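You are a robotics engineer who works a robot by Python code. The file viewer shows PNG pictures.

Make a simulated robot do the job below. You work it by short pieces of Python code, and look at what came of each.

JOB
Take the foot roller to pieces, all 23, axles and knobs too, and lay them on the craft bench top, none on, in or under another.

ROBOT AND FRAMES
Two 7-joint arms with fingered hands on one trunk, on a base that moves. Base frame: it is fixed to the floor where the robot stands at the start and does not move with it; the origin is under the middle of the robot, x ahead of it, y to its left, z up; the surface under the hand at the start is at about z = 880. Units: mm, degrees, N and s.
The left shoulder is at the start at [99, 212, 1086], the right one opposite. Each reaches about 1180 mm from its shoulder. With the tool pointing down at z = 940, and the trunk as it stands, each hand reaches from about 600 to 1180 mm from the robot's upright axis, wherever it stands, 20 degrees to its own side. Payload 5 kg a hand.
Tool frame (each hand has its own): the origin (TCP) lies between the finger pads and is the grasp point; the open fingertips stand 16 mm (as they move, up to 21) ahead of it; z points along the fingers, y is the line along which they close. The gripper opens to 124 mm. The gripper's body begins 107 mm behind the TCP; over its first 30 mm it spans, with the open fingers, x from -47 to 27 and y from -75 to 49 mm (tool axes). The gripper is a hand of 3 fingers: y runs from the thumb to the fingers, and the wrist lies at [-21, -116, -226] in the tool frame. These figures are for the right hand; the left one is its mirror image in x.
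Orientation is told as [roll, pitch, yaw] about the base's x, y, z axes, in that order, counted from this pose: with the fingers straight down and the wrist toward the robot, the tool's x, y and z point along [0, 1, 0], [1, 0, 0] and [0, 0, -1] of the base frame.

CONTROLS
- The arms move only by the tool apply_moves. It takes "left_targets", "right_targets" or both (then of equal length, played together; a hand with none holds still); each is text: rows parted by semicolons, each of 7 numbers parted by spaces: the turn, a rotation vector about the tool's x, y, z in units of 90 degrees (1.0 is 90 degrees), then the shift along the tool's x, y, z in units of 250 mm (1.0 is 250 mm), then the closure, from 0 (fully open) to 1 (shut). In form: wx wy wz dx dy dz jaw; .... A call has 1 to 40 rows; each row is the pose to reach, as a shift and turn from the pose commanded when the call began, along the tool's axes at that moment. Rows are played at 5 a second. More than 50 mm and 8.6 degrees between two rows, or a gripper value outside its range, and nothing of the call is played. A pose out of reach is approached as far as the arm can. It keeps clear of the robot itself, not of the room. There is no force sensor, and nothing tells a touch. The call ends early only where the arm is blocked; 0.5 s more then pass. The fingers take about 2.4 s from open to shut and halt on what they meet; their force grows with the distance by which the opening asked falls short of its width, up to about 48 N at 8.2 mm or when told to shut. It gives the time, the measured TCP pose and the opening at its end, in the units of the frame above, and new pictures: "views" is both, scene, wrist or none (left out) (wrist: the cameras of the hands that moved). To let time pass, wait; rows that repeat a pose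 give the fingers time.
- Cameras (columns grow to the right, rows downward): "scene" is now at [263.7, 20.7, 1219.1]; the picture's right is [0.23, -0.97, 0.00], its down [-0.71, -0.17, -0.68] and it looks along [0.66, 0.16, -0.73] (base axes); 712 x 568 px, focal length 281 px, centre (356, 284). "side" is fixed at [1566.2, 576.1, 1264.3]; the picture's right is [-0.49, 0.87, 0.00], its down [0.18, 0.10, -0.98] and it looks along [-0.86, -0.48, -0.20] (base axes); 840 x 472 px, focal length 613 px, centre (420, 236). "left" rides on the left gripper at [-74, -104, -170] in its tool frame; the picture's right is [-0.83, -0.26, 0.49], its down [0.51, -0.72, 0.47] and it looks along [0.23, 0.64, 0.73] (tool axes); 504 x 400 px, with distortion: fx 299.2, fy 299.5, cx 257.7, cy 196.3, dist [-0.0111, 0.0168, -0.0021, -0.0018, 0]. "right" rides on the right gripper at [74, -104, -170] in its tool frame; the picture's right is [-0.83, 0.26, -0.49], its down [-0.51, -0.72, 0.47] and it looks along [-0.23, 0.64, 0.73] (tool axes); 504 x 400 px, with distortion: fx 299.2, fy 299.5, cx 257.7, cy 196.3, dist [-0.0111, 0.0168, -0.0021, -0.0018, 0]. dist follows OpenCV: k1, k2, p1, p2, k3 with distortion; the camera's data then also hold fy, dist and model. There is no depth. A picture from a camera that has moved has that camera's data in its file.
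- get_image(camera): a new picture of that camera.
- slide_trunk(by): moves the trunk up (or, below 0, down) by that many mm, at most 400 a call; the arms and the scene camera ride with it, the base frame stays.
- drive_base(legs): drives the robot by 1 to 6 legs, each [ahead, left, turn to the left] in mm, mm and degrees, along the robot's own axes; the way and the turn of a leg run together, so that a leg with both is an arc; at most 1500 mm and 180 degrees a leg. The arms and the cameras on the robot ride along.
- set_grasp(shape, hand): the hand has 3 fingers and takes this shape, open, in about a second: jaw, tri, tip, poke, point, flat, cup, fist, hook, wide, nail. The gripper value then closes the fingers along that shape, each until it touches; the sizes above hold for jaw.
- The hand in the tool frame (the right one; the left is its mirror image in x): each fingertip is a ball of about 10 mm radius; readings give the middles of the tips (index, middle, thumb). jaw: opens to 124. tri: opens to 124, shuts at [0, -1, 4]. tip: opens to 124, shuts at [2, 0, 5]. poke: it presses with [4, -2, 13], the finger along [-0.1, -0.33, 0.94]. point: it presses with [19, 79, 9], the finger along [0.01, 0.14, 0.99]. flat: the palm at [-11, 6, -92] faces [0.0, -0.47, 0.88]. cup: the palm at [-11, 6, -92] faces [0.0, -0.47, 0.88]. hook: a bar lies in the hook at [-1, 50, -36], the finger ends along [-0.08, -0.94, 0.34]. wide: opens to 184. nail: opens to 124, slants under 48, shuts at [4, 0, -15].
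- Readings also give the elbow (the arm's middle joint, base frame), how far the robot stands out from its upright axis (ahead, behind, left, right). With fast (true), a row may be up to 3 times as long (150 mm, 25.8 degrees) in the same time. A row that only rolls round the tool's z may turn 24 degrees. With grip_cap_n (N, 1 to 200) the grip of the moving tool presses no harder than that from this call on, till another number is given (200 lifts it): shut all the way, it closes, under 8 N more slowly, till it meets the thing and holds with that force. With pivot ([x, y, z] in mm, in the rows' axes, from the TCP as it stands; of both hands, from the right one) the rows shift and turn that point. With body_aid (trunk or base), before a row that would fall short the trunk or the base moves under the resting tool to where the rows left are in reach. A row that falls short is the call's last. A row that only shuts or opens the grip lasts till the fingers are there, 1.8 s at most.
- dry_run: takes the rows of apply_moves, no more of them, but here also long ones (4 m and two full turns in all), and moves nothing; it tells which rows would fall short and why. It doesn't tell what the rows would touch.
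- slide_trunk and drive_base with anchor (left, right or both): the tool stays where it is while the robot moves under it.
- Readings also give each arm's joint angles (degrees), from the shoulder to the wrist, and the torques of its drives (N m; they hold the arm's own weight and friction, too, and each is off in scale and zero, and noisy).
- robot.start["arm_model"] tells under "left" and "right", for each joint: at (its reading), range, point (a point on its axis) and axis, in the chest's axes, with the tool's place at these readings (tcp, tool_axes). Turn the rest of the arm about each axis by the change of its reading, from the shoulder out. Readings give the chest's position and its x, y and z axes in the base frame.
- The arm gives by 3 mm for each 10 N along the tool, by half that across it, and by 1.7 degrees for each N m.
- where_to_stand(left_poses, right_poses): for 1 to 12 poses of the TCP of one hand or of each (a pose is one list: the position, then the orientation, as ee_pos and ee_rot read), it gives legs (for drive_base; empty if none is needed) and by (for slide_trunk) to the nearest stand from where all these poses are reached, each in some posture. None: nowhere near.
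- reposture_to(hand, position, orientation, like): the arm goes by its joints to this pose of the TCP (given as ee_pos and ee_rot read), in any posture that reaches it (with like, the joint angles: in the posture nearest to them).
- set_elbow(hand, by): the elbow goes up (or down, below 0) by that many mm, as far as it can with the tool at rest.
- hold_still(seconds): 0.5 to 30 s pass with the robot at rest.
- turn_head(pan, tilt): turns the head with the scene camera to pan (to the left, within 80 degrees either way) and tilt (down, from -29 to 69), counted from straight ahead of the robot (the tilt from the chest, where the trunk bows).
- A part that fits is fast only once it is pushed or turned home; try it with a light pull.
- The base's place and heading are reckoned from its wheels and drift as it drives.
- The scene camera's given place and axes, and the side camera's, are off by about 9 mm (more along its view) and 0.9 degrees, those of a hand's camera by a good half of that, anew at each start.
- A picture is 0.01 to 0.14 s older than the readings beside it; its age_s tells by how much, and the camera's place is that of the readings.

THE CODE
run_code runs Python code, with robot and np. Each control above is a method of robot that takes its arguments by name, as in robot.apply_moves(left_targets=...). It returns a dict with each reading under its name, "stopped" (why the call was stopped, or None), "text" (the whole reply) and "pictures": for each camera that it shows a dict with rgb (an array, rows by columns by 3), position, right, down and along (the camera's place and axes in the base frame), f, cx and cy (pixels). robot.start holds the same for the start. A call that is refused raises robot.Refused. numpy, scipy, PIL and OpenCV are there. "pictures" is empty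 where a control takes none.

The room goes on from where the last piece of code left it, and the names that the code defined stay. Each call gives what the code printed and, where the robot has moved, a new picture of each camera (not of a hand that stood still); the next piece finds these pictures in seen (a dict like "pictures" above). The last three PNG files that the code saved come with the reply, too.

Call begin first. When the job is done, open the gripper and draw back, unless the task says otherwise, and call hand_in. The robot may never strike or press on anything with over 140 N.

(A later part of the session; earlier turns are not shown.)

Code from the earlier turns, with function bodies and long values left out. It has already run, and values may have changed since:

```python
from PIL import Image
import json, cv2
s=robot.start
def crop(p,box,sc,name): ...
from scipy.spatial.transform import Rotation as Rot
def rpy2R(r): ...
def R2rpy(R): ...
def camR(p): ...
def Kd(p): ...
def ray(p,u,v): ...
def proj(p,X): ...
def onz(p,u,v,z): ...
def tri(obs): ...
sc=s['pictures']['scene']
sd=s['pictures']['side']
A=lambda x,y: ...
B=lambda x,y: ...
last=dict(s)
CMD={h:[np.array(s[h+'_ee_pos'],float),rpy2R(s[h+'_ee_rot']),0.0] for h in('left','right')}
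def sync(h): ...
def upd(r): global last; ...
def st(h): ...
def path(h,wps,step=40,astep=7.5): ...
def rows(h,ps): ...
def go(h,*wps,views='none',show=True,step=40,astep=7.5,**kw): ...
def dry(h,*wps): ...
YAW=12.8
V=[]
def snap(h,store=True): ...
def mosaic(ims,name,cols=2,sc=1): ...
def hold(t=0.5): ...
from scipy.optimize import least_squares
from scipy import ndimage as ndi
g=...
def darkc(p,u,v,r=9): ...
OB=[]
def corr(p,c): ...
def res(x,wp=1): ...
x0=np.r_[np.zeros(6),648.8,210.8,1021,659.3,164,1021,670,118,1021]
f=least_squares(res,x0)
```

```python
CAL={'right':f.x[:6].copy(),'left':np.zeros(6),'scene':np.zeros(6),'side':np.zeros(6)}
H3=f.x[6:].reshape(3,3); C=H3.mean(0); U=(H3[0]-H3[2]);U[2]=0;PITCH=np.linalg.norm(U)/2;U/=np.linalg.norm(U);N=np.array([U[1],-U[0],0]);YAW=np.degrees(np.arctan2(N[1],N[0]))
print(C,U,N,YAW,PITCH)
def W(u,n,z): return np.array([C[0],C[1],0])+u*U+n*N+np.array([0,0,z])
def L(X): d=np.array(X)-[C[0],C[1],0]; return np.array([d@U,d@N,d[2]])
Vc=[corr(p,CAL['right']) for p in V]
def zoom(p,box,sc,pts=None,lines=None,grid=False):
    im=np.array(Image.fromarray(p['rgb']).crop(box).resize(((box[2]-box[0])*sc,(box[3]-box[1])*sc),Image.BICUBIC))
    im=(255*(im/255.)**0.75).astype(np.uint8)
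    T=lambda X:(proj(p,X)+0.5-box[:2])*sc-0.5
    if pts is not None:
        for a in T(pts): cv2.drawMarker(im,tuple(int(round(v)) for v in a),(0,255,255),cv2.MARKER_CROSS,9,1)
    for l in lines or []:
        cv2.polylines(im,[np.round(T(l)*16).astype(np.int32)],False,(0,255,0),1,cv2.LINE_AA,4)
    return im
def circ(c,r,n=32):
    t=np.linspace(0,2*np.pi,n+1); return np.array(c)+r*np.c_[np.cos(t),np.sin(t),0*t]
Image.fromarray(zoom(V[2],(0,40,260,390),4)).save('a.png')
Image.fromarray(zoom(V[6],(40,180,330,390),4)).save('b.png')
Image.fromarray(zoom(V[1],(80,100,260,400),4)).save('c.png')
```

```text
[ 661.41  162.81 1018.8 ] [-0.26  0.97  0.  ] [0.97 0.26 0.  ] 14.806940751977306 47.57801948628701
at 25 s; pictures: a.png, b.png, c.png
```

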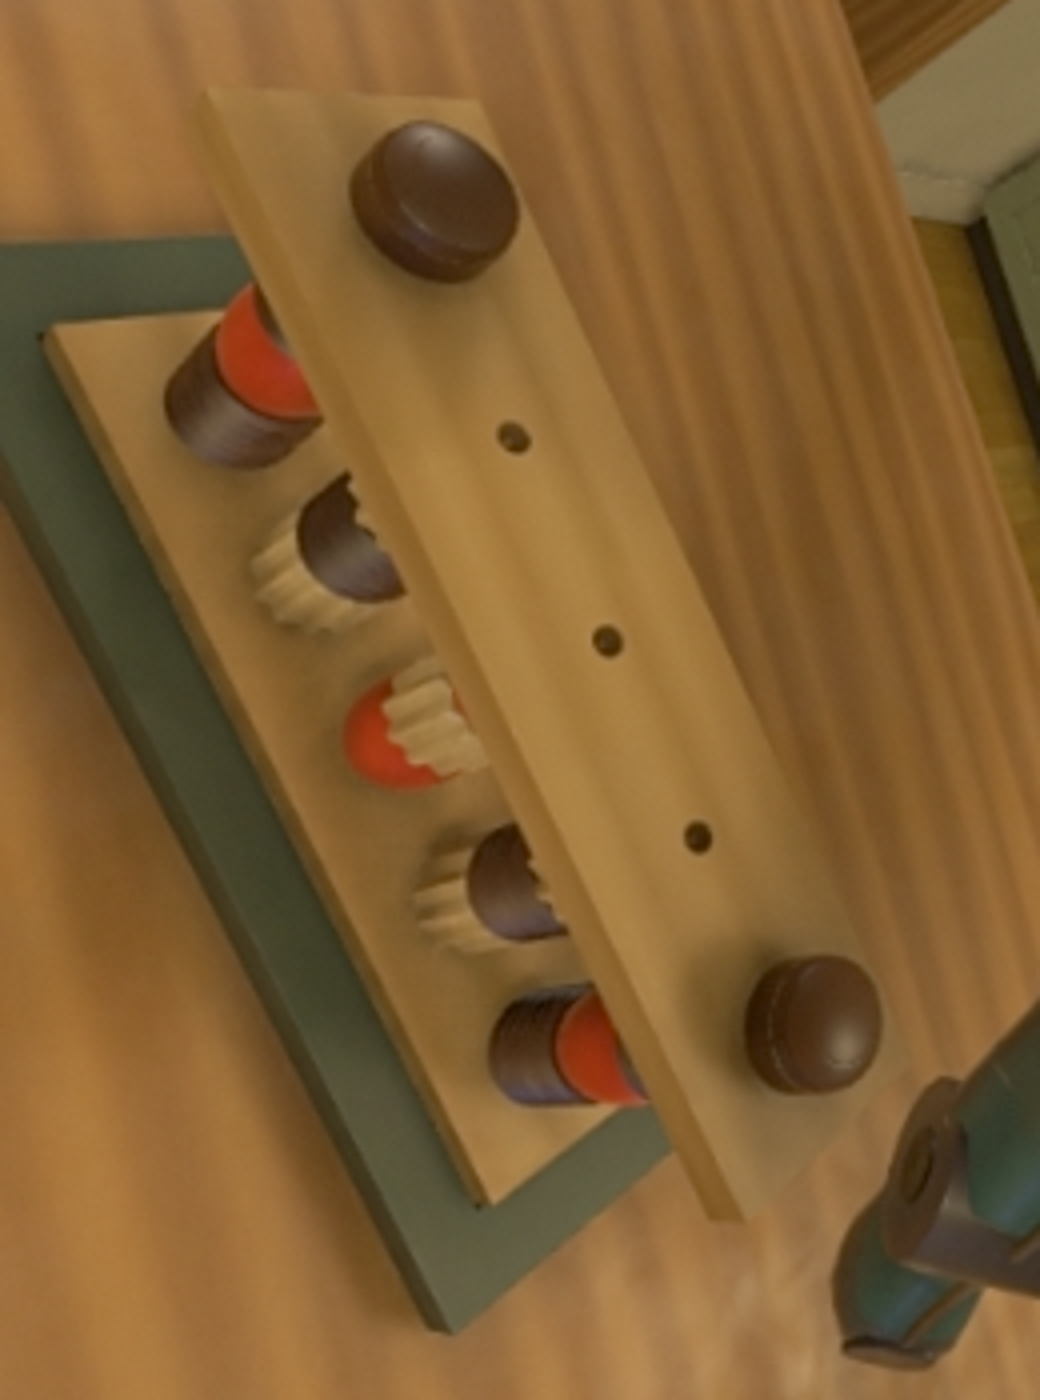

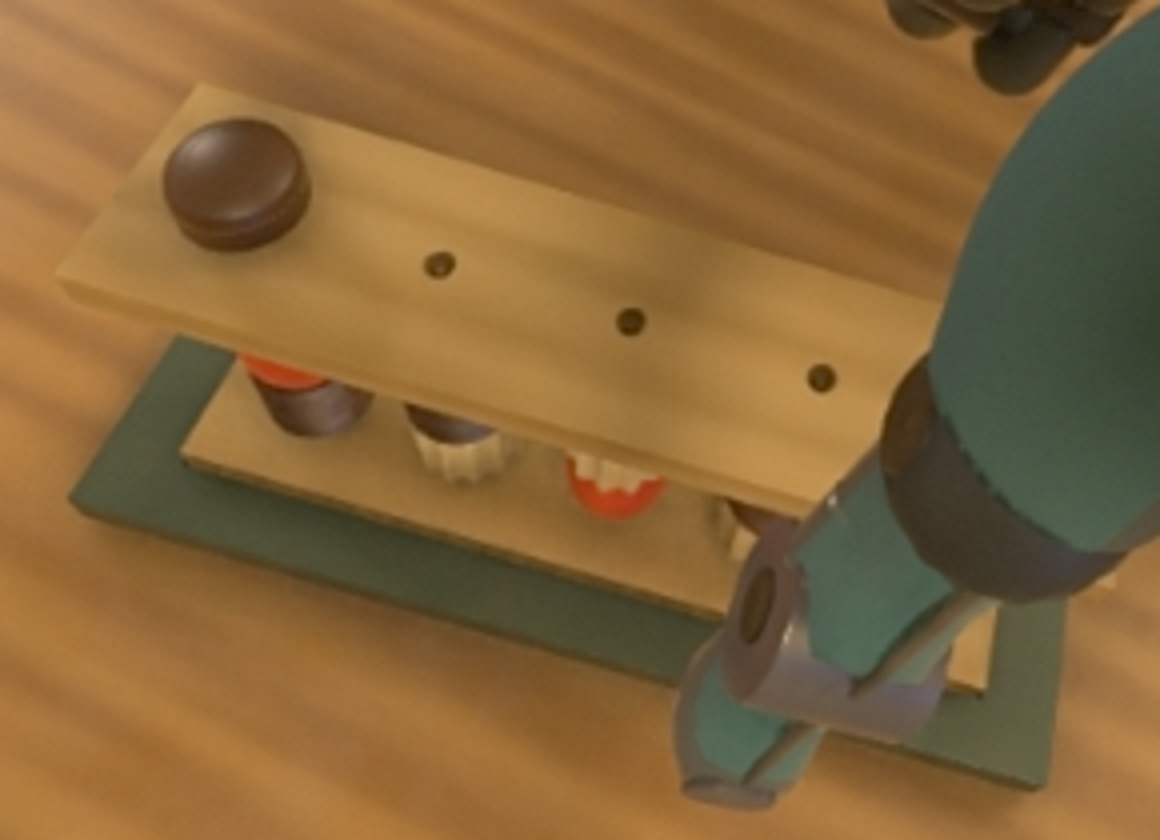

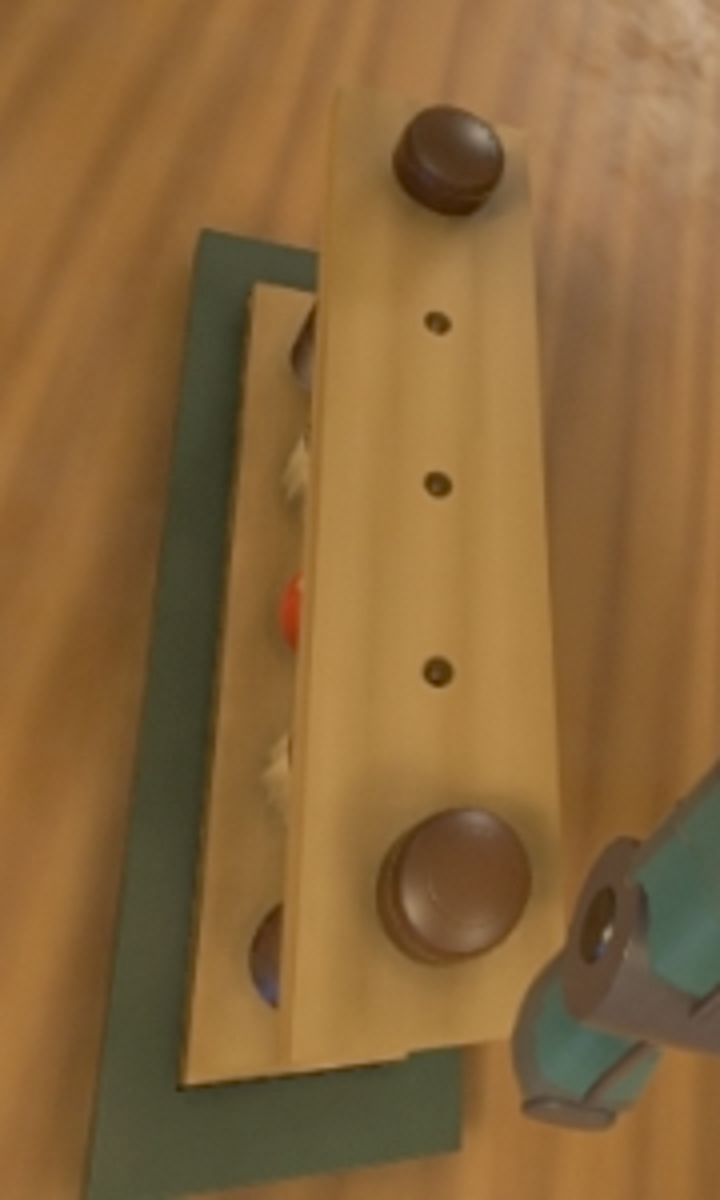

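```python
def Z(p,box,sc): return lambda x,y:(p,box[0]+(x+0.5)/sc-0.5,box[1]+(y+0.5)/sc-0.5)
a=Z(Vc[2],(0,40),4);b=Z(Vc[6],(40,180),4);c=Z(Vc[1],(80,100),4)
for n,o in [('top nearL',[a(208,88),b(57,273),c(338,87)]),('top farL',[a(478,100),b(198,84),c(524,129)]),('top nearR',[a(745,1221),c(294,1060)]),
 ('low nearL',[a(53,325),b(181,453),c(255,282)]),('low nearR',[a(492,1205),b(986,689),c(188,1084)]),('hold nearL',[b(68,497),c(204,229)]),('hold nearR',[a(452,1335),b(1044,787)])]:
    X,e=tri(o); print(n,L(X),e)
AX=[W(u*PITCH,0,0) for u in (2,1,0,-1,-2)]
def box(hu,hn,z): return [W(hu,hn,z),W(hu,-hn,z),W(-hu,-hn,z),W(-hu,hn,z),W(hu,hn,z)]
ln=[circ(AX[i]+[0,0,z],14) for i in (0,4) for z in (1021,1033)]+[box(123,27,1018.8)]
mosaic([zoom(Vc[2],(60,50,160,130),6,lines=ln),zoom(Vc[2],(150,250,250,330),6,lines=ln),zoom(Vc[3],(0,160,100,240),6,lines=ln),zoom(Vc[1],(150,280,250,360),6,lines=ln)],'a.png')
```

```text
top nearL [ 124.    -27.73 1017.02] [1.1, 0.5, 1.5]
top farL [ 122.61   26.74 1021.15] [0.3, 0.2, 0.4]
top nearR [-123.47  -27.47 1016.71] [0.2, 0.2]
low nearL [123.04 -29.58 910.7 ] [0.5, 0.4, 0.6]
low nearR [-123.75  -28.39  906.74] [0.4, 0.5, 0.2]
hold nearL [148.68 -46.96 900.15] [0.4, 0.4]
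hold nearR [-146.96  -47.73  900.05] [0.0, 0.0]
at 25 s; pictures: a.png
```

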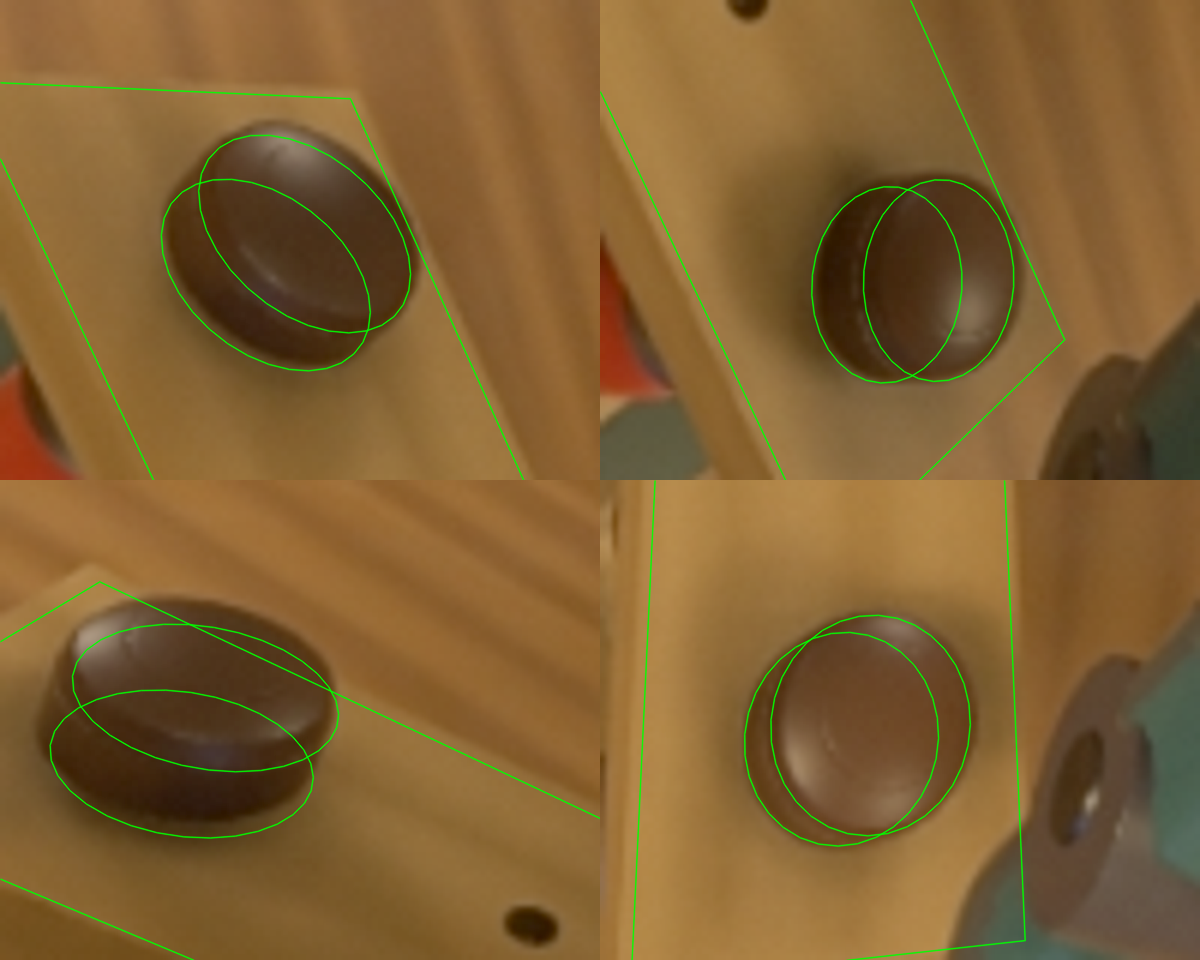

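```python
P3=[W(PITCH,0,1018.8),W(0,0,1018.8),W(-PITCH,0,1018.8),W(123.5,27.6,1018.8),W(-123.5,27.6,1018.8),W(147.8,47.5,900),W(-147.8,47.5,900),W(147.8,-47.5,900),W(-147.8,-47.5,900),W(-123.5,27.6,908.5)]
pa=[(391,192),(576,192),(760,193),(130,143),(1040,146),(155,477),(1056,477),(82,665),(1098,667),(996,488)]
pb=[(799,211),(625,199),(457,187),(1077,255),(167,195),(1146,724),(62,614),(1157,602),(158,512),(163,577)]
a=Z(sc,(230,140),6);b=Z(sd,(365,225),6)
for nm,pp,fz in(('scene',pa,a),('side',pb,b)):
    uv=np.array([fz(*q)[1:] for q in pp]); cam=fz(0,0)[0]
    ff=least_squares(lambda x:np.r_[(proj(corr(cam,x),P3)-uv).ravel()/0.4,x[:3]/8,x[3:]/0.7],np.zeros(6))
    print(nm,ff.x,ff.fun[:-6]*0.4); CAL[nm]=ff.x
scc=corr(sc,CAL['scene']);sdc=corr(sd,CAL['side'])
for a_,b_ in [((553,178),(74,360)),((697,380),(286,279)),((9,297),(766,337))]:
    print(tri([(scc,*a_),(sdc,*b_)]))
ln=[box(147.8,47.5,z) for z in (900,884)]+[box(123.5,27.6,z) for z in (908.5,1018.8,1006.8)]+[circ(AX[i]+[0,0,z],15) for i in (0,2,4) for z in (908.5,941,973.5,1006)]
Image.fromarray(zoom(sdc,(365,225,575,365),7,lines=ln)).save('a.png')
Image.fromarray(zoom(scc,(230,140,430,270),7,lines=ln)).save('b.png')
```

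```text
scene [ 3.28  3.22 -4.47 -0.01  0.18 -0.77] [ 0.26 -0.12  0.16  0.03  0.12  0.01 -1.2  -0.04 -0.17  0.27  0.61 -0.15  0.14  0.13  0.28 -0.1   0.39 -0.45 -0.49  0.47]
side [-6.39  3.46 10.01 -0.03  0.28 -0.46] [-0.15  0.03  0.01  0.09 -0.19  0.2   0.02  0.08 -0.27 -0.38 -0.07 -0.01 -0.09  0.6  -0.    0.02  0.31  0.01  0.43 -0.63]
(array([1052.16, -309.69,  882.91]), [0.6, 0.6])
(array([ 513.91, -367.23,  875.47]), [6.0, 6.0])
(array([404.37, 606.52, 880.38]), [1.2, 1.2])
at 25 s; pictures: a.png, b.png
```

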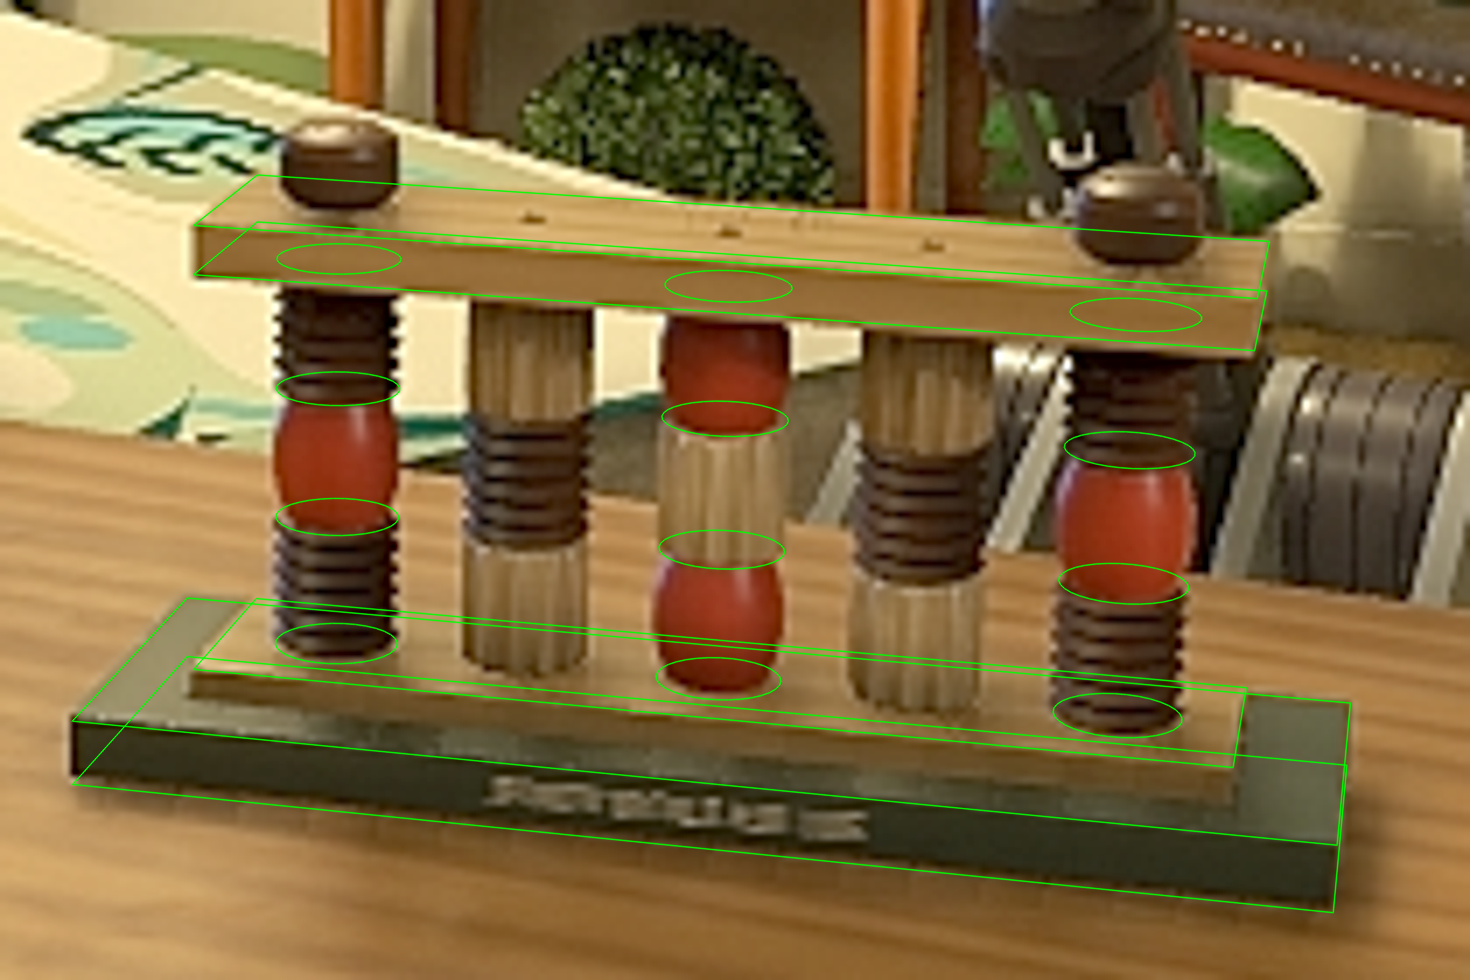

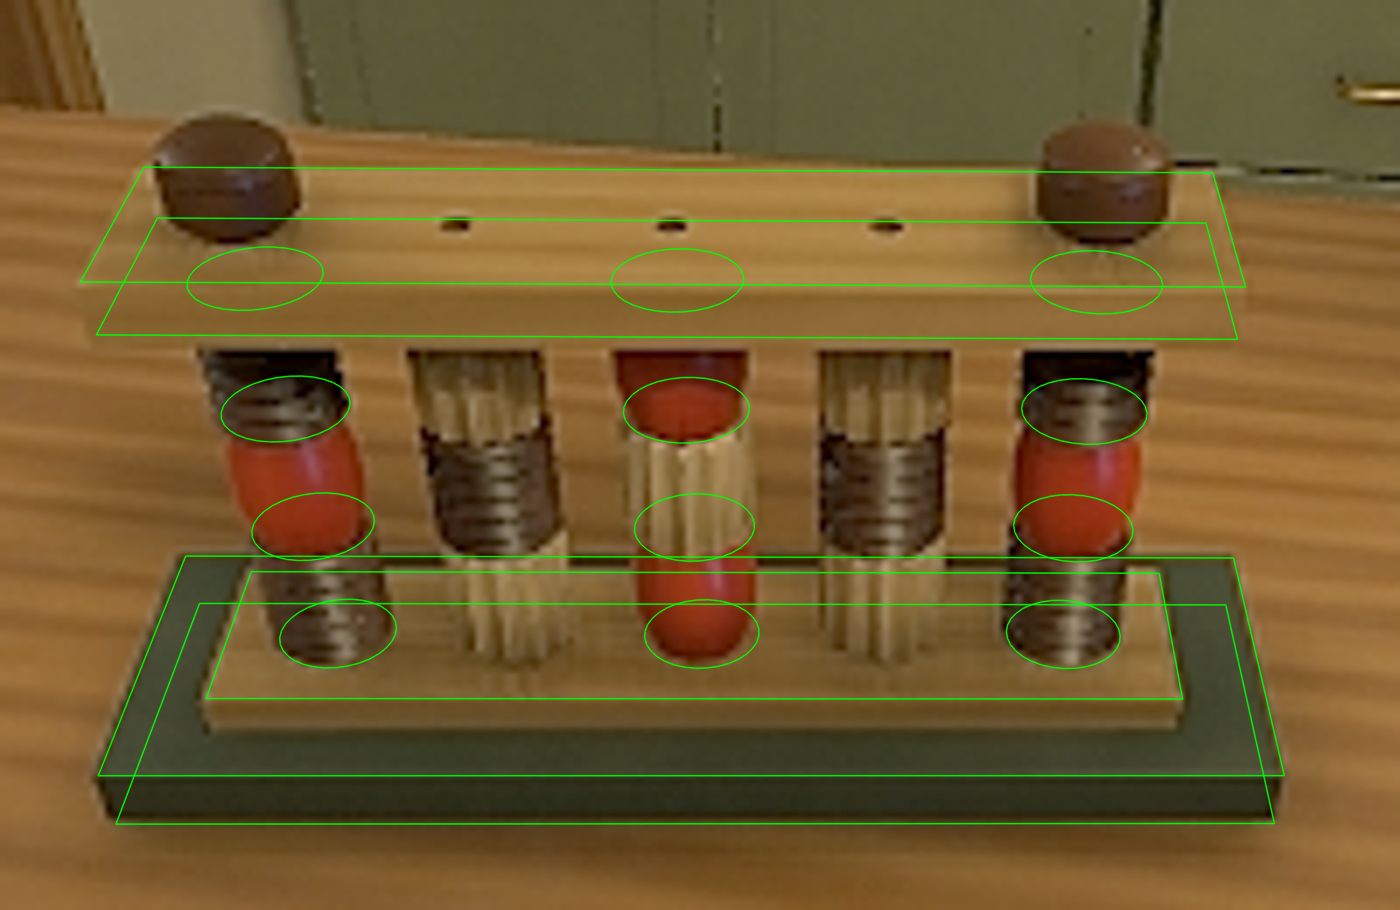

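```python
np.set_printoptions(precision=1)
go('right',dict(p=W(-2*PITCH,0,1110),R=[0,0,YAW]))
TAB={};ims=[]
for shp in ('tip','nail','jaw'):
    upd(robot.set_grasp(shape=shp,hand='right')); CMD['right'][2]=0; TAB[shp]=[]
    for j in (0.3,0.5,0.6,0.7,0.8,0.9,1.0):
        r=go('right',dict(j=j),show=False); TAB[shp].append((j,r['right_finger_gap'],r['right_fingertips'])); print(shp,TAB[shp][-1])
        if j in (0.7,1.0):
            ims.append(zoom(snap('right',False),(190,180,350,330),3)); ims.append(zoom(snap('side',False),(380,130,476,220),5))
    go('right',dict(j=0.0),show=False)
mosaic(ims,'a.png',4)
# bench height by plane sweep
def warp(p,z,xs,ys):
    X,Y=np.meshgrid(xs,ys); uv=proj(p,np.c_[X.ravel(),Y.ravel(),np.full(X.size,z)]).astype(np.float32).reshape(*X.shape,2)
    G=p['rgb'][...,0].astype(np.float32); I=cv2.remap(G,uv[...,0],uv[...,1],cv2.INTER_LINEAR); return I,uv
xs=np.arange(700,860,1.);ys=np.arange(330,480,1.)
for z in range(872,896,2):
    Is=[]
    for k in (0,2,6,7,8,1):
        I,uv=warp(Vc[k],z,xs,ys); I=ndi.gaussian_filter(I,1.5)/ (ndi.gaussian_filter(I,10)+1)-1; Is.append((I,(uv[...,0]>8)&(uv[...,0]<250)&(uv[...,1]>8)))
    cs=[]
    for i in range(len(Is)):
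        for k in range(i):
            m=ndi.binary_erosion(Is[i][1]&Is[k][1],iterations=15)
            if m.sum()>2000: cs.append(np.corrcoef(Is[i][0][m],Is[k][0][m])[0,1])
    print(z,np.round(np.array(cs)*100))
```

```text
right t 25.4 pos [ 687.    69.7 1111.1] rot [-0.2  0.1 14.6] gap 123.8 err [ 1.3 -1.1  1.1] q [144.4  27.9 -78.9 109.6  77.5 -89.1  67.5]
tip (0.3, 84.1, [[0.3, 51.5, 4.4], [-12.8, -3.8, -57.1], [-0.5, -53.7, 3.2]])
tip (0.5, 61.2, [[0.0, 39.8, 5.0], [-13.2, -3.5, -54.9], [0.9, -41.0, 3.2]])
tip (0.6, 47.8, [[-0.5, 34.5, 4.9], [-12.9, -3.9, -57.1], [0.1, -36.6, 3.6]])
tip (0.7, 37.9, [[1.8, 26.0, 3.8], [-12.9, -3.9, -57.1], [-0.1, -28.0, 3.9]])
tip (0.8, 22.8, [[1.7, 20.9, 4.2], [-12.9, -3.9, -57.1], [-0.3, -22.7, 4.2]])
tip (0.9, 11.1, [[2.6, 14.3, 5.3], [-12.9, -3.9, -57.1], [-0.2, -15.4, 2.9]])
tip (1.0, 0.1, [[3.9, 5.2, 4.8], [-13.3, -5.1, -61.1], [-1.9, -6.0, 1.8]])
nail (0.3, 88.1, [[-0.1, 53.3, 5.3], [-12.9, -3.6, -57.3], [0.1, -54.9, 4.1]])
nail (0.5, 62.0, [[1.3, 39.6, -3.0], [-12.9, -3.6, -57.3], [-0.4, -41.4, -4.3]])
nail (0.6, 50.5, [[3.3, 32.7, -13.2], [-12.5, -4.4, -58.0], [1.6, -34.5, -13.9]])
nail (0.7, 38.8, [[3.6, 29.2, -14.5], [-12.7, -3.3, -55.9], [2.6, -30.0, -15.7]])
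nail (0.8, 25.8, [[5.0, 23.7, -13.8], [-13.5, -3.9, -57.0], [3.3, -23.6, -17.1]])
nail (0.9, 12.2, [[4.6, 14.6, -15.2], [-13.5, -3.9, -57.0], [2.8, -17.1, -17.6]])
nail (1.0, 0.2, [[6.6, 6.5, -15.6], [-12.7, -4.6, -58.2], [3.7, -9.2, -17.0]])
jaw (0.3, 85.9, [[7.3, 54.2, 4.7], [-15.6, 53.8, 5.3], [0.0, -53.2, 2.6]])
jaw (0.5, 61.9, [[8.2, 40.6, 4.9], [-13.7, 40.9, 5.1], [0.0, -41.4, 2.9]])
jaw (0.6, 46.0, [[7.7, 32.1, 4.8], [-15.8, 33.6, 5.4], [-0.5, -32.7, 2.5]])
jaw (0.7, 37.4, [[8.3, 28.3, 4.8], [-14.5, 29.3, 4.7], [-0.6, -27.1, 2.6]])
jaw (0.8, 23.5, [[8.4, 21.1, 4.6], [-14.6, 22.6, 6.1], [0.2, -22.2, 4.2]])
jaw (0.9, 12.1, [[8.3, 14.6, 5.5], [-14.9, 15.4, 5.2], [0.3, -15.4, 2.8]])
jaw (1.0, 0.0, [[8.8, 6.3, 4.4], [-15.4, 2.3, 2.7], [0.1, -5.5, 2.2]])
872 [32. 73. 33. 90. 39. 84. 81. 32. 89. 89. 87.  1. 39. 72. 41.]
874 [36. 77. 34. 91. 41. 87. 85. 35. 91. 90. 88.  3. 42. 74. 44.]
876 [40. 81. 35. 92. 43. 89. 89. 38. 93. 91. 88.  6. 46. 75.]
878 [43. 85. 36. 93. 44. 90. 92. 40. 94. 92. 89.  8. 51. 77.]
880 [45. 88. 37. 94. 45. 92. 93. 41. 95. 92. 89. 10. 55. 78.]
882 [48. 90. 39. 95. 45. 93. 95. 43. 95. 91. 89. 12. 60. 80.]
884 [49. 92. 41. 96. 45. 94. 95. 46. 95. 91. 89. 15. 65. 81.]
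886 [50. 95. 42. 96. 45. 95. 96. 49. 95. 91. 89. 17. 70. 83.]
888 [49. 96. 44. 97. 44. 96. 95. 51. 94. 90. 88. 20. 75. 84.]
890 [48. 97. 44. 97. 42. 96. 94. 53. 94. 89. 88. 22. 80. 85.]
892 [45. 98. 44. 98. 39. 96. 92. 54. 94. 88. 88. 24. 84. 86.]
894 [40. 97. 43. 98. 35. 96. 90. 54. 94. 86. 87. 26. 87. 87.]
at 65 s; pictures: scene, right, side, a.png
```

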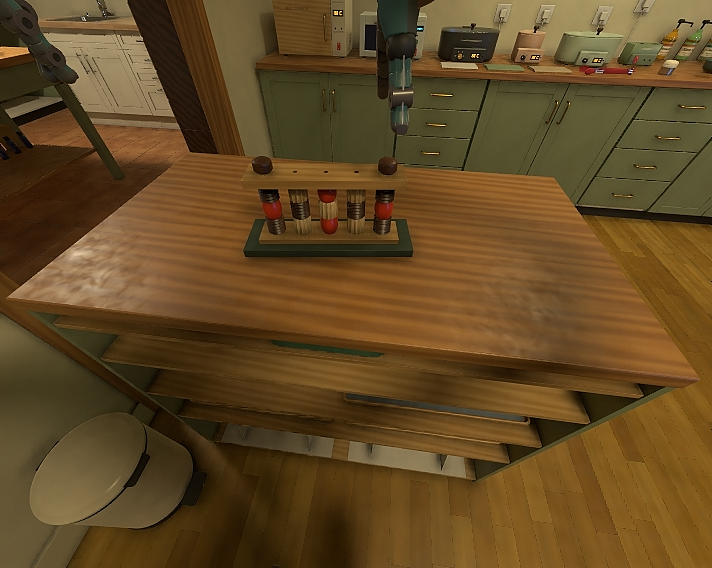

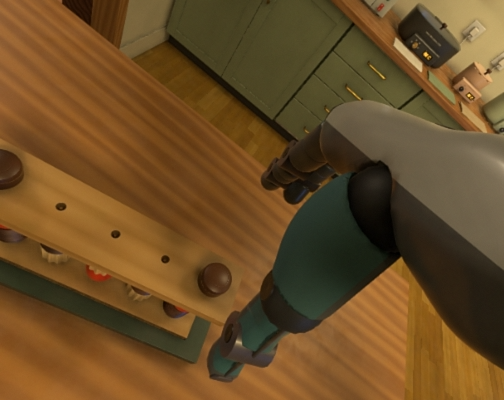

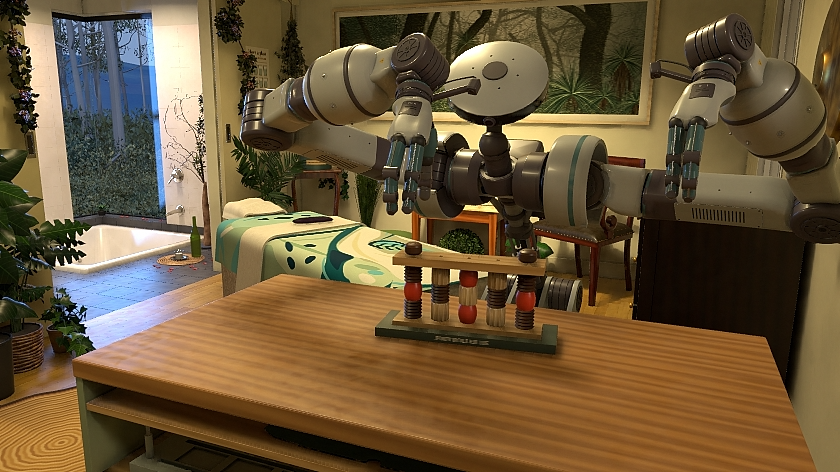

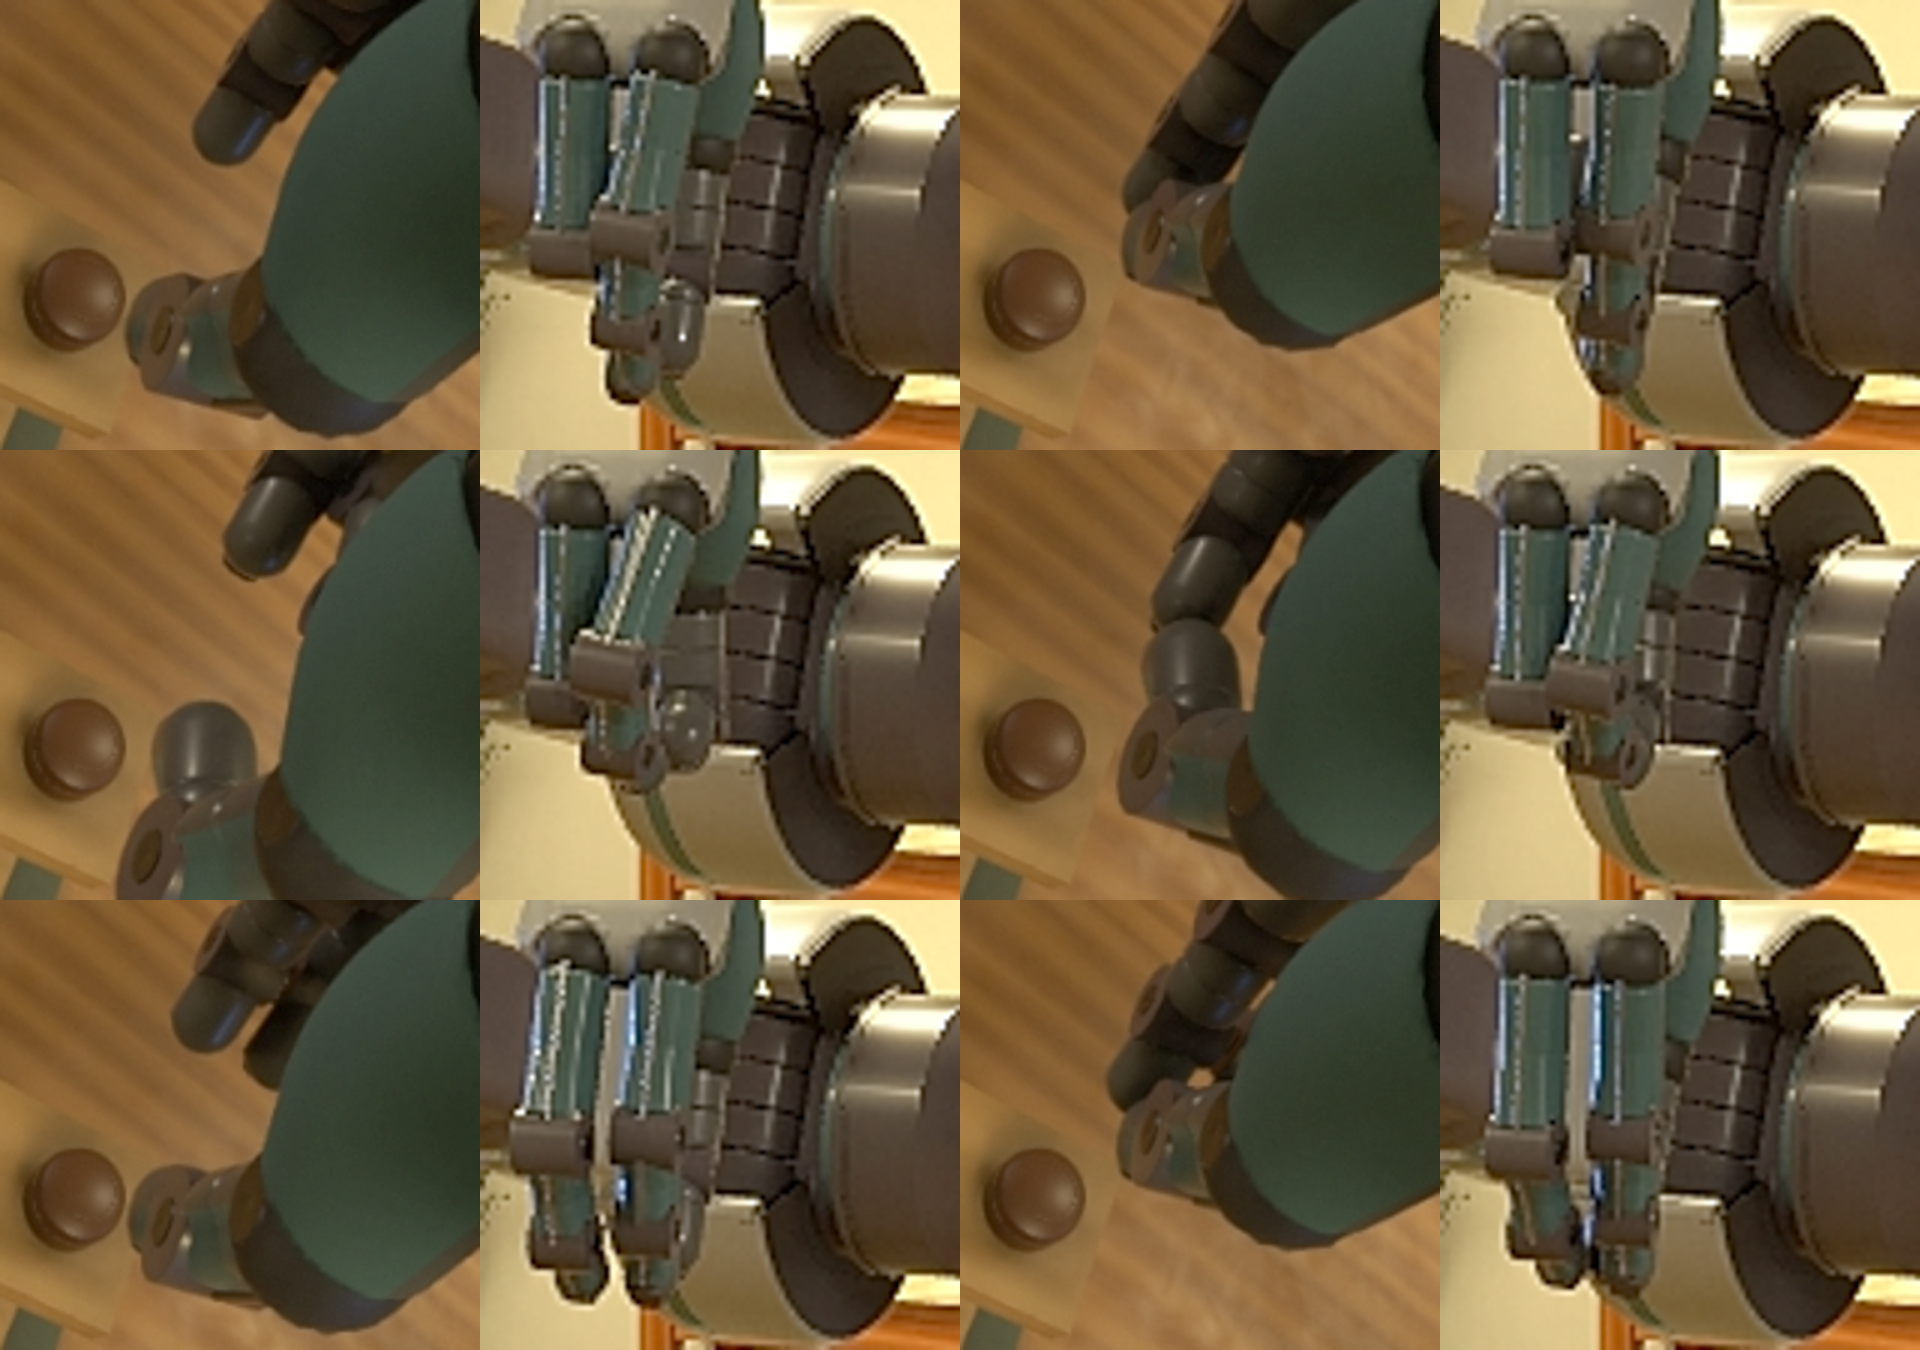

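```python
AM=s['arm_model']
def fk(h,q=None,r=None):
    r=r or last; m=AM[h]; q=np.array(r[h+'_joint angles']) if q is None else q
    T=np.eye(4); pts=[];axs=[]
    for i in range(7):
        p=np.array(m['point'][i]);a=np.array(m['axis'][i]);a=a/np.linalg.norm(a)
        pts.append(T[:3,:3]@p+T[:3,3]);axs.append(T[:3,:3]@a)
        Rr=Rot.from_rotvec(a*np.radians(q[i]-m['at'][i])).as_matrix();D=np.eye(4);D[:3,:3]=Rr;D[:3,3]=p-Rr@p;T=T@D
    Rc=np.array(r['chest axes']).T;pc=np.array(r['chest position'])
    tcp=Rc@(T[:3,:3]@np.array(m['tcp'])+T[:3,3])+pc; Rt=Rc@T[:3,:3]@np.array(m['tool_axes']).T
    return tcp,Rt,np.array(pts)@Rc.T+pc,np.array(axs)@Rc.T
def jac(h,r=None):
    tcp,Rt,P,Ax=fk(h,r=r); return np.cross(Ax,tcp-P).T/1000
def force(h,r1,r0):
    d=np.array(r1[h+'_joint torques'])-np.array(r0[h+'_joint torques']); J=jac(h,r1)
    w=1/np.array([2,2,1,1,.4,.4,.3])
    return -np.linalg.lstsq(J.T*w[:,None],d*w,rcond=None)[0]  # force on the hand
print(fk('right')[0],last['right_ee_pos'])
go('right',dict(p=[720,-100,1100],j=0.6),dict(p=[720,-100,920]))
go('right',dict(p=[720,-100,911],step=3)); r0=dict(last)
for z in range(909,896,-1):
    r=go('right',dict(p=[720,-100,z]),show=False)
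    F=force('right',r,r0); print(z,r['right_ee_pos'],F,r['right_joint torques'],np.array(r['right_fingertips'])[:,2])
    if F[2]>10: break
pic=snap('side',False);crop(pic,(280,220,400,340),6,'a.png')
go('right',dict(p=[720,-100,930]))
```

```text
[ 686.1   70.2 1112.1] [685.6, 69.4, 1111.5]
right t 67.6 pos [ 717.9 -100.   919.8] rot [-0.2  0.  14.6] gap 48.4 err [-2.1  0.  -0.2] q [128.9  49.7 -85.7 120.6  63.4 -74.7  59.6]
right t 68.5 pos [ 718.4 -100.8  910.3] rot [-0.2  0.1 14.6] gap 48.4 err [-1.6 -0.8 -0.7] q [128.1  49.9 -85.9 120.6  62.6 -74.3  59.7]
909 [718.2, -99.4, 909.9] [0.2 0.2 0.2] [35.62, -0.16, 17.04, -1.94, -0.67, 0.96, 0.19] [5.  5.7 4.2]
908 [720.4, -100.6, 909.1] [ 0.5  0.2 -0.1] [35.92, 0.14, 17.01, -1.4, -0.77, 0.98, 0.23] [5.  5.7 4.2]
907 [719.9, -101.3, 906.8] [ 0.5  0.2 -0.2] [35.98, 0.35, 17.02, -1.58, -0.68, 1.0, 0.19] [5.  5.7 4.2]
906 [719.2, -101.2, 906.4] [0.5 0.3 0.3] [35.86, 0.03, 16.63, -1.21, -0.83, 0.87, 0.25] [5.  5.7 4.2]
905 [718.9, -100.5, 905.4] [ 0.2 -0.1  0. ] [35.9, 0.28, 16.95, -1.37, -0.81, 1.05, 0.28] [5.  5.7 4.2]
904 [718.8, -99.5, 903.9] [ 0.8  0.5 -0.6] [36.25, 0.98, 17.09, -1.26, -0.78, 0.99, 0.23] [5.  5.7 4.2]
903 [719.2, -100.4, 903.2] [ 0.5  0.3 -0.2] [36.05, 0.99, 16.88, -1.26, -0.82, 1.04, 0.18] [5.  5.7 4.2]
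902 [720.1, -99.8, 901.6] [0.5 0.1 0.1] [35.91, 0.3, 16.79, -1.32, -0.77, 0.98, 0.23] [5.  5.7 4.2]
901 [721.0, -101.3, 901.2] [ 0.   0.3 -0.1] [35.81, 0.77, 17.08, -1.69, -0.85, 1.02, 0.17] [5.  5.7 4.2]
900 [719.1, -101.5, 899.3] [ 1.   0.1 -0.7] [35.59, 0.98, 17.25, -0.84, -0.8, 1.05, 0.29] [5.  5.7 4.2]
899 [719.7, -100.2, 898.6] [0.9 0.6 0.1] [36.0, 0.32, 16.56, -1.01, -0.79, 0.83, 0.24] [5.  5.7 4.2]
898 [719.1, -100.8, 896.7] [ 0.5  0.2 -0.2] [35.92, -0.08, 17.04, -1.35, -0.78, 0.96, 0.23] [5.  5.7 4.2]
897 [720.3, -102.2, 895.7] [ 0.8  0.7 -0.2] [35.39, 0.91, 16.99, -1.35, -0.77, 0.88, 0.17] [5.  5.7 4.2]
right t 75.4 pos [ 719.7 -101.4  930.3] rot [-0.2  0.1 14.6] gap 48.3 err [-0.3 -1.4  0.3] q [129.6  49.7 -85.2 120.1  64.5 -75.2  58.9]
at 75 s; pictures: scene, right, side, a.png
```

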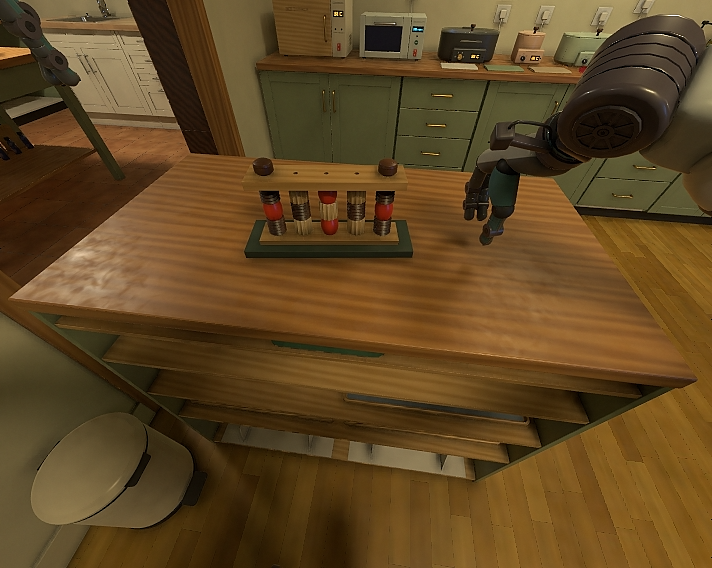

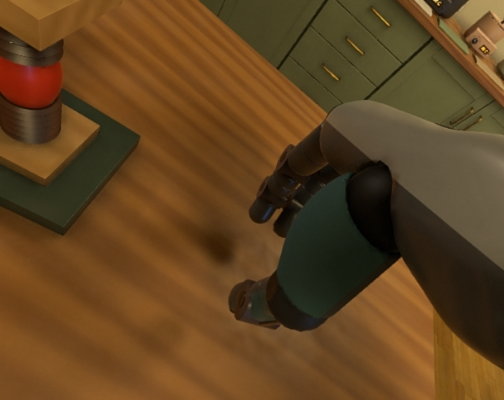

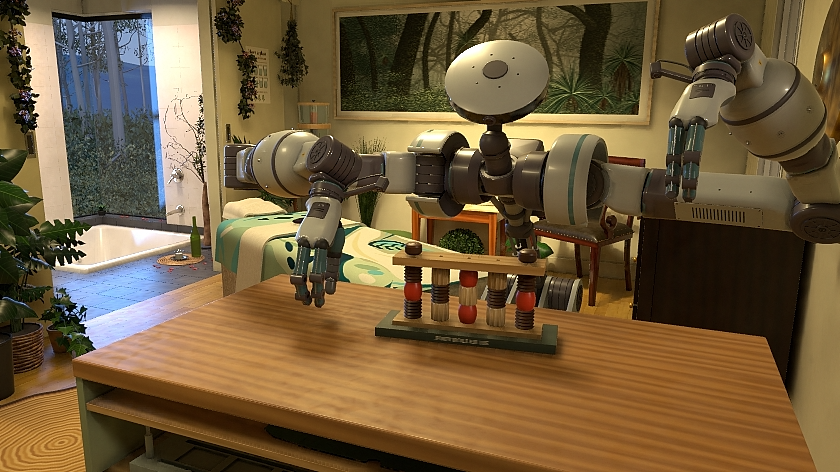

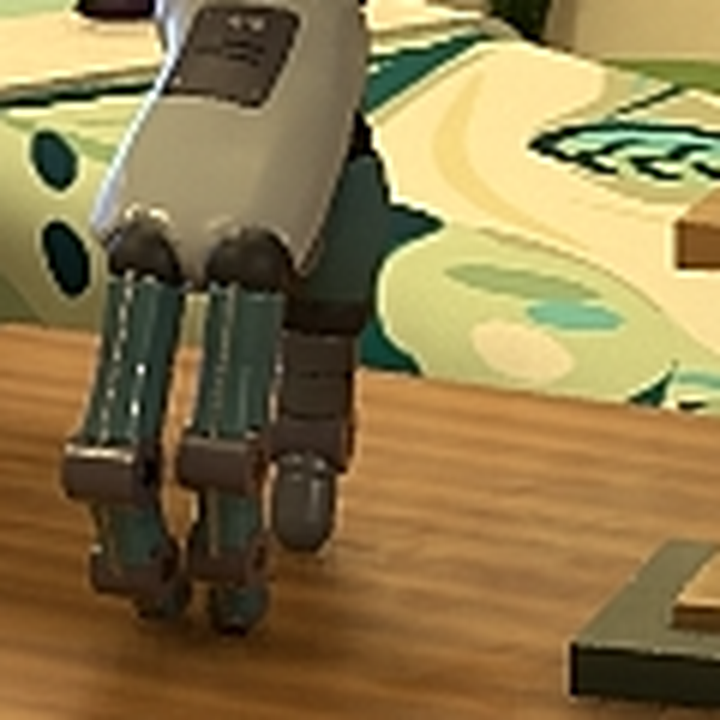

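```python
go('right',dict(p=[720,-100,904],step=10),dict(p=[720,-100,900],step=1)); r0=dict(last)
for z in range(899,886,-1):
    r=go('right',dict(p=[720,-100,z]),show=False)
    F=force('right',r,r0); print(z,r['right_ee_pos'],F,np.array(r['right_fingertips'])[:,2])
    if F[2]>6: break
pic=snap('side',False);crop(pic,(280,220,400,340),6,'a.png')
go('right',dict(p=[720,-100,930]))
```

```text
right t 77.1 pos [ 721.5 -101.1  899.3] rot [-0.2  0.1 14.5] gap 48.3 err [ 1.5 -1.1 -0.7] q [126.8  50.  -85.9 120.6  61.3 -73.8  59.7]
899 [719.1, -101.9, 898.9] [-0.1 -0.  -0.1] [5.  5.7 4.2]
898 [719.7, -100.4, 896.7] [ 0.3  0.2 -0.3] [5.  5.7 4.2]
897 [718.8, -100.8, 897.0] [-0.1  0.   0.1] [5.  5.7 4.2]
896 [719.8, -100.1, 897.8] [-0.3 -0.3  1.3] [5.  5.7 4. ]
895 [719.8, -100.6, 897.7] [0.1 0.7 3.2] [4.9 5.7 4. ]
894 [719.0, -100.5, 896.6] [-0.4  0.2  5.5] [4.9 5.7 3.5]
893 [719.2, -100.5, 896.5] [-0.  -0.6  6.8] [5.2 5.7 3.1]
right t 81.7 pos [ 718.5 -102.   929.1] rot [-0.2  0.  14.7] gap 50.3 err [-1.5 -2.  -0.9] q [129.5  49.8 -85.1 120.3  64.5 -75.2  58.9]
at 82 s; pictures: scene, side, a.png
```

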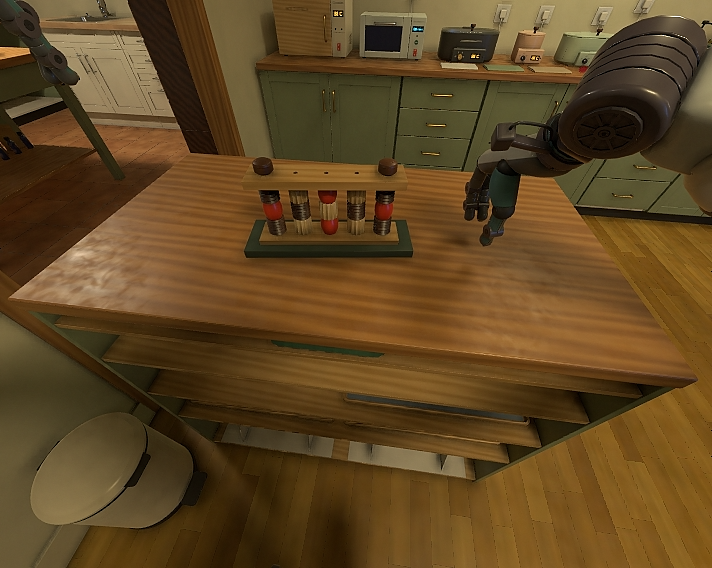

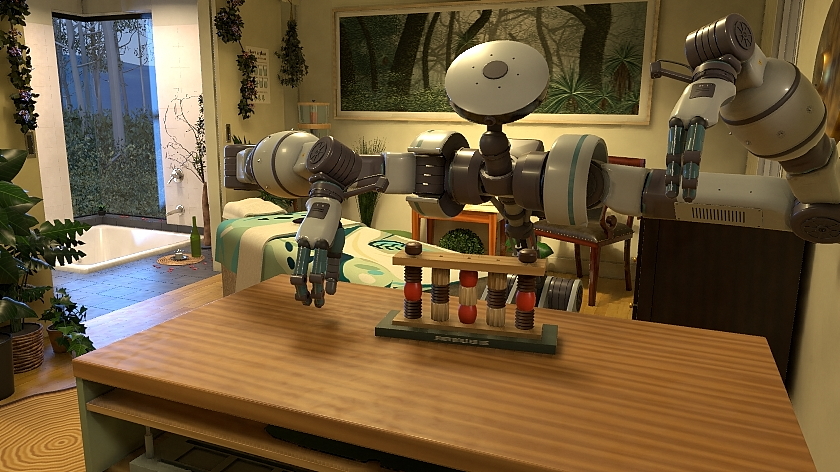

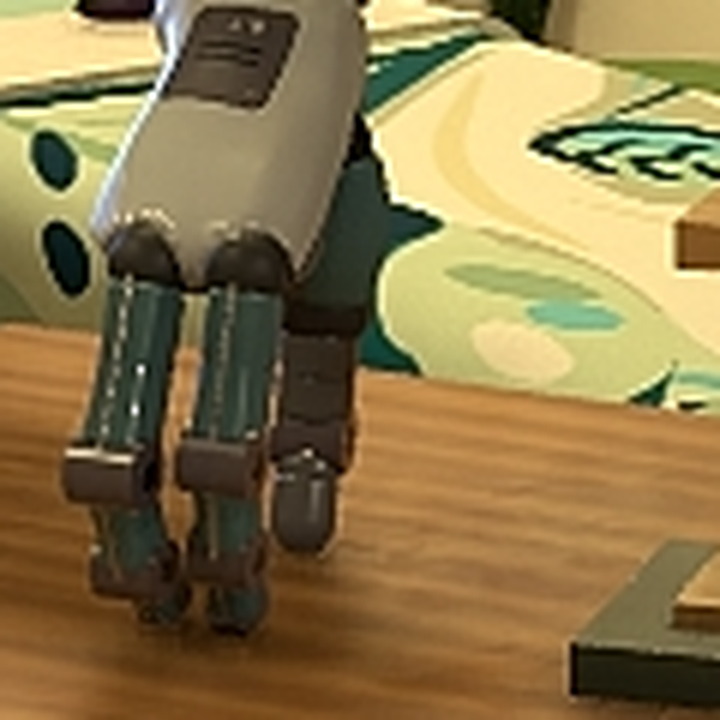

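```python
ZT=882.
def touch(h,zmin,thr=2.5,step=1.0,verbose=True):
    r0=dict(last)
    while CMD[h][0][2]-step>=zmin-1e-6:
        r=go(h,dict(d=[0,0,-step]),show=False); F=force(h,r,r0)
        if verbose: print('  z %.1f'%CMD[h][0][2],r[h+'_ee_pos'],F,r[h+'_finger_gap'])
        if F[2]>thr: return True
    return False
def sidez(box=(365,215,575,365),sc=4): return zoom(snap('side',False),box,sc)
def wristz(h='right',sc=4):
    return zoom(snap(h,False),(170,170,350,330) if h=='right' else (160,170,340,330),sc)
RG=rpy2R([0,0,YAW]); OFF=2.5*U-1.5*N
go('right',dict(p=[720,-100,1075],j=0.65),dict(p=AX[4]+OFF+[0,0,1075]),dict(p=AX[4]+OFF+[0,0,1055]))
w1=wristz()
go('right',dict(p=AX[4]+OFF+[0,0,1043],step=4),dict(d=[0,0,-2],step=1))
print(touch('right',1029))
mosaic([w1,wristz(),sidez((365,200,485,320),6)],'a.png',3)
```

```text
right t 84.3 pos [ 682.1   72.3 1053.7] rot [-0.2  0.  14.6] gap 41.9 err [-1.5 -0.5 -1.3] q [141.5  28.6 -81.8 113.5  73.4 -86.9  71. ]
right t 85.6 pos [ 683.9   70.4 1039.6] rot [-0.2  0.  14.7] gap 41.9 err [ 0.3 -2.4 -1.4] q [140.4  28.8 -82.3 113.9  72.2 -86.3  71.2]
  z 1040.0 [683.8, 70.5, 1039.6] [-0.1  0.2  0. ] 41.9
  z 1039.0 [683.2, 71.9, 1037.5] [ 0.1 -0.1 -0.3] 41.9
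  z 1038.0 [683.9, 71.1, 1037.3] [-0.5  0.3  0.1] 41.9
  z 1037.0 [682.9, 71.5, 1036.7] [-0.7  0.1  0.5] 41.9
  z 1036.0 [683.3, 71.3, 1034.0] [-0.3  0.2 -0.1] 41.9
  z 1035.0 [683.6, 72.4, 1034.6] [-0.2  0.1 -0.1] 41.9
  z 1034.0 [683.7, 72.4, 1033.3] [ 0.4  0.2 -0.3] 41.9
  z 1033.0 [683.7, 72.4, 1032.0] [0.6 0.7 1. ] 41.8
  z 1032.0 [683.4, 72.5, 1033.3] [-0.4  0.2  2.5] 42.2
  z 1031.0 [683.4, 72.6, 1033.1] [-0.1  0.   3.9] 42.2
True
at 90 s; pictures: scene, right, side
```

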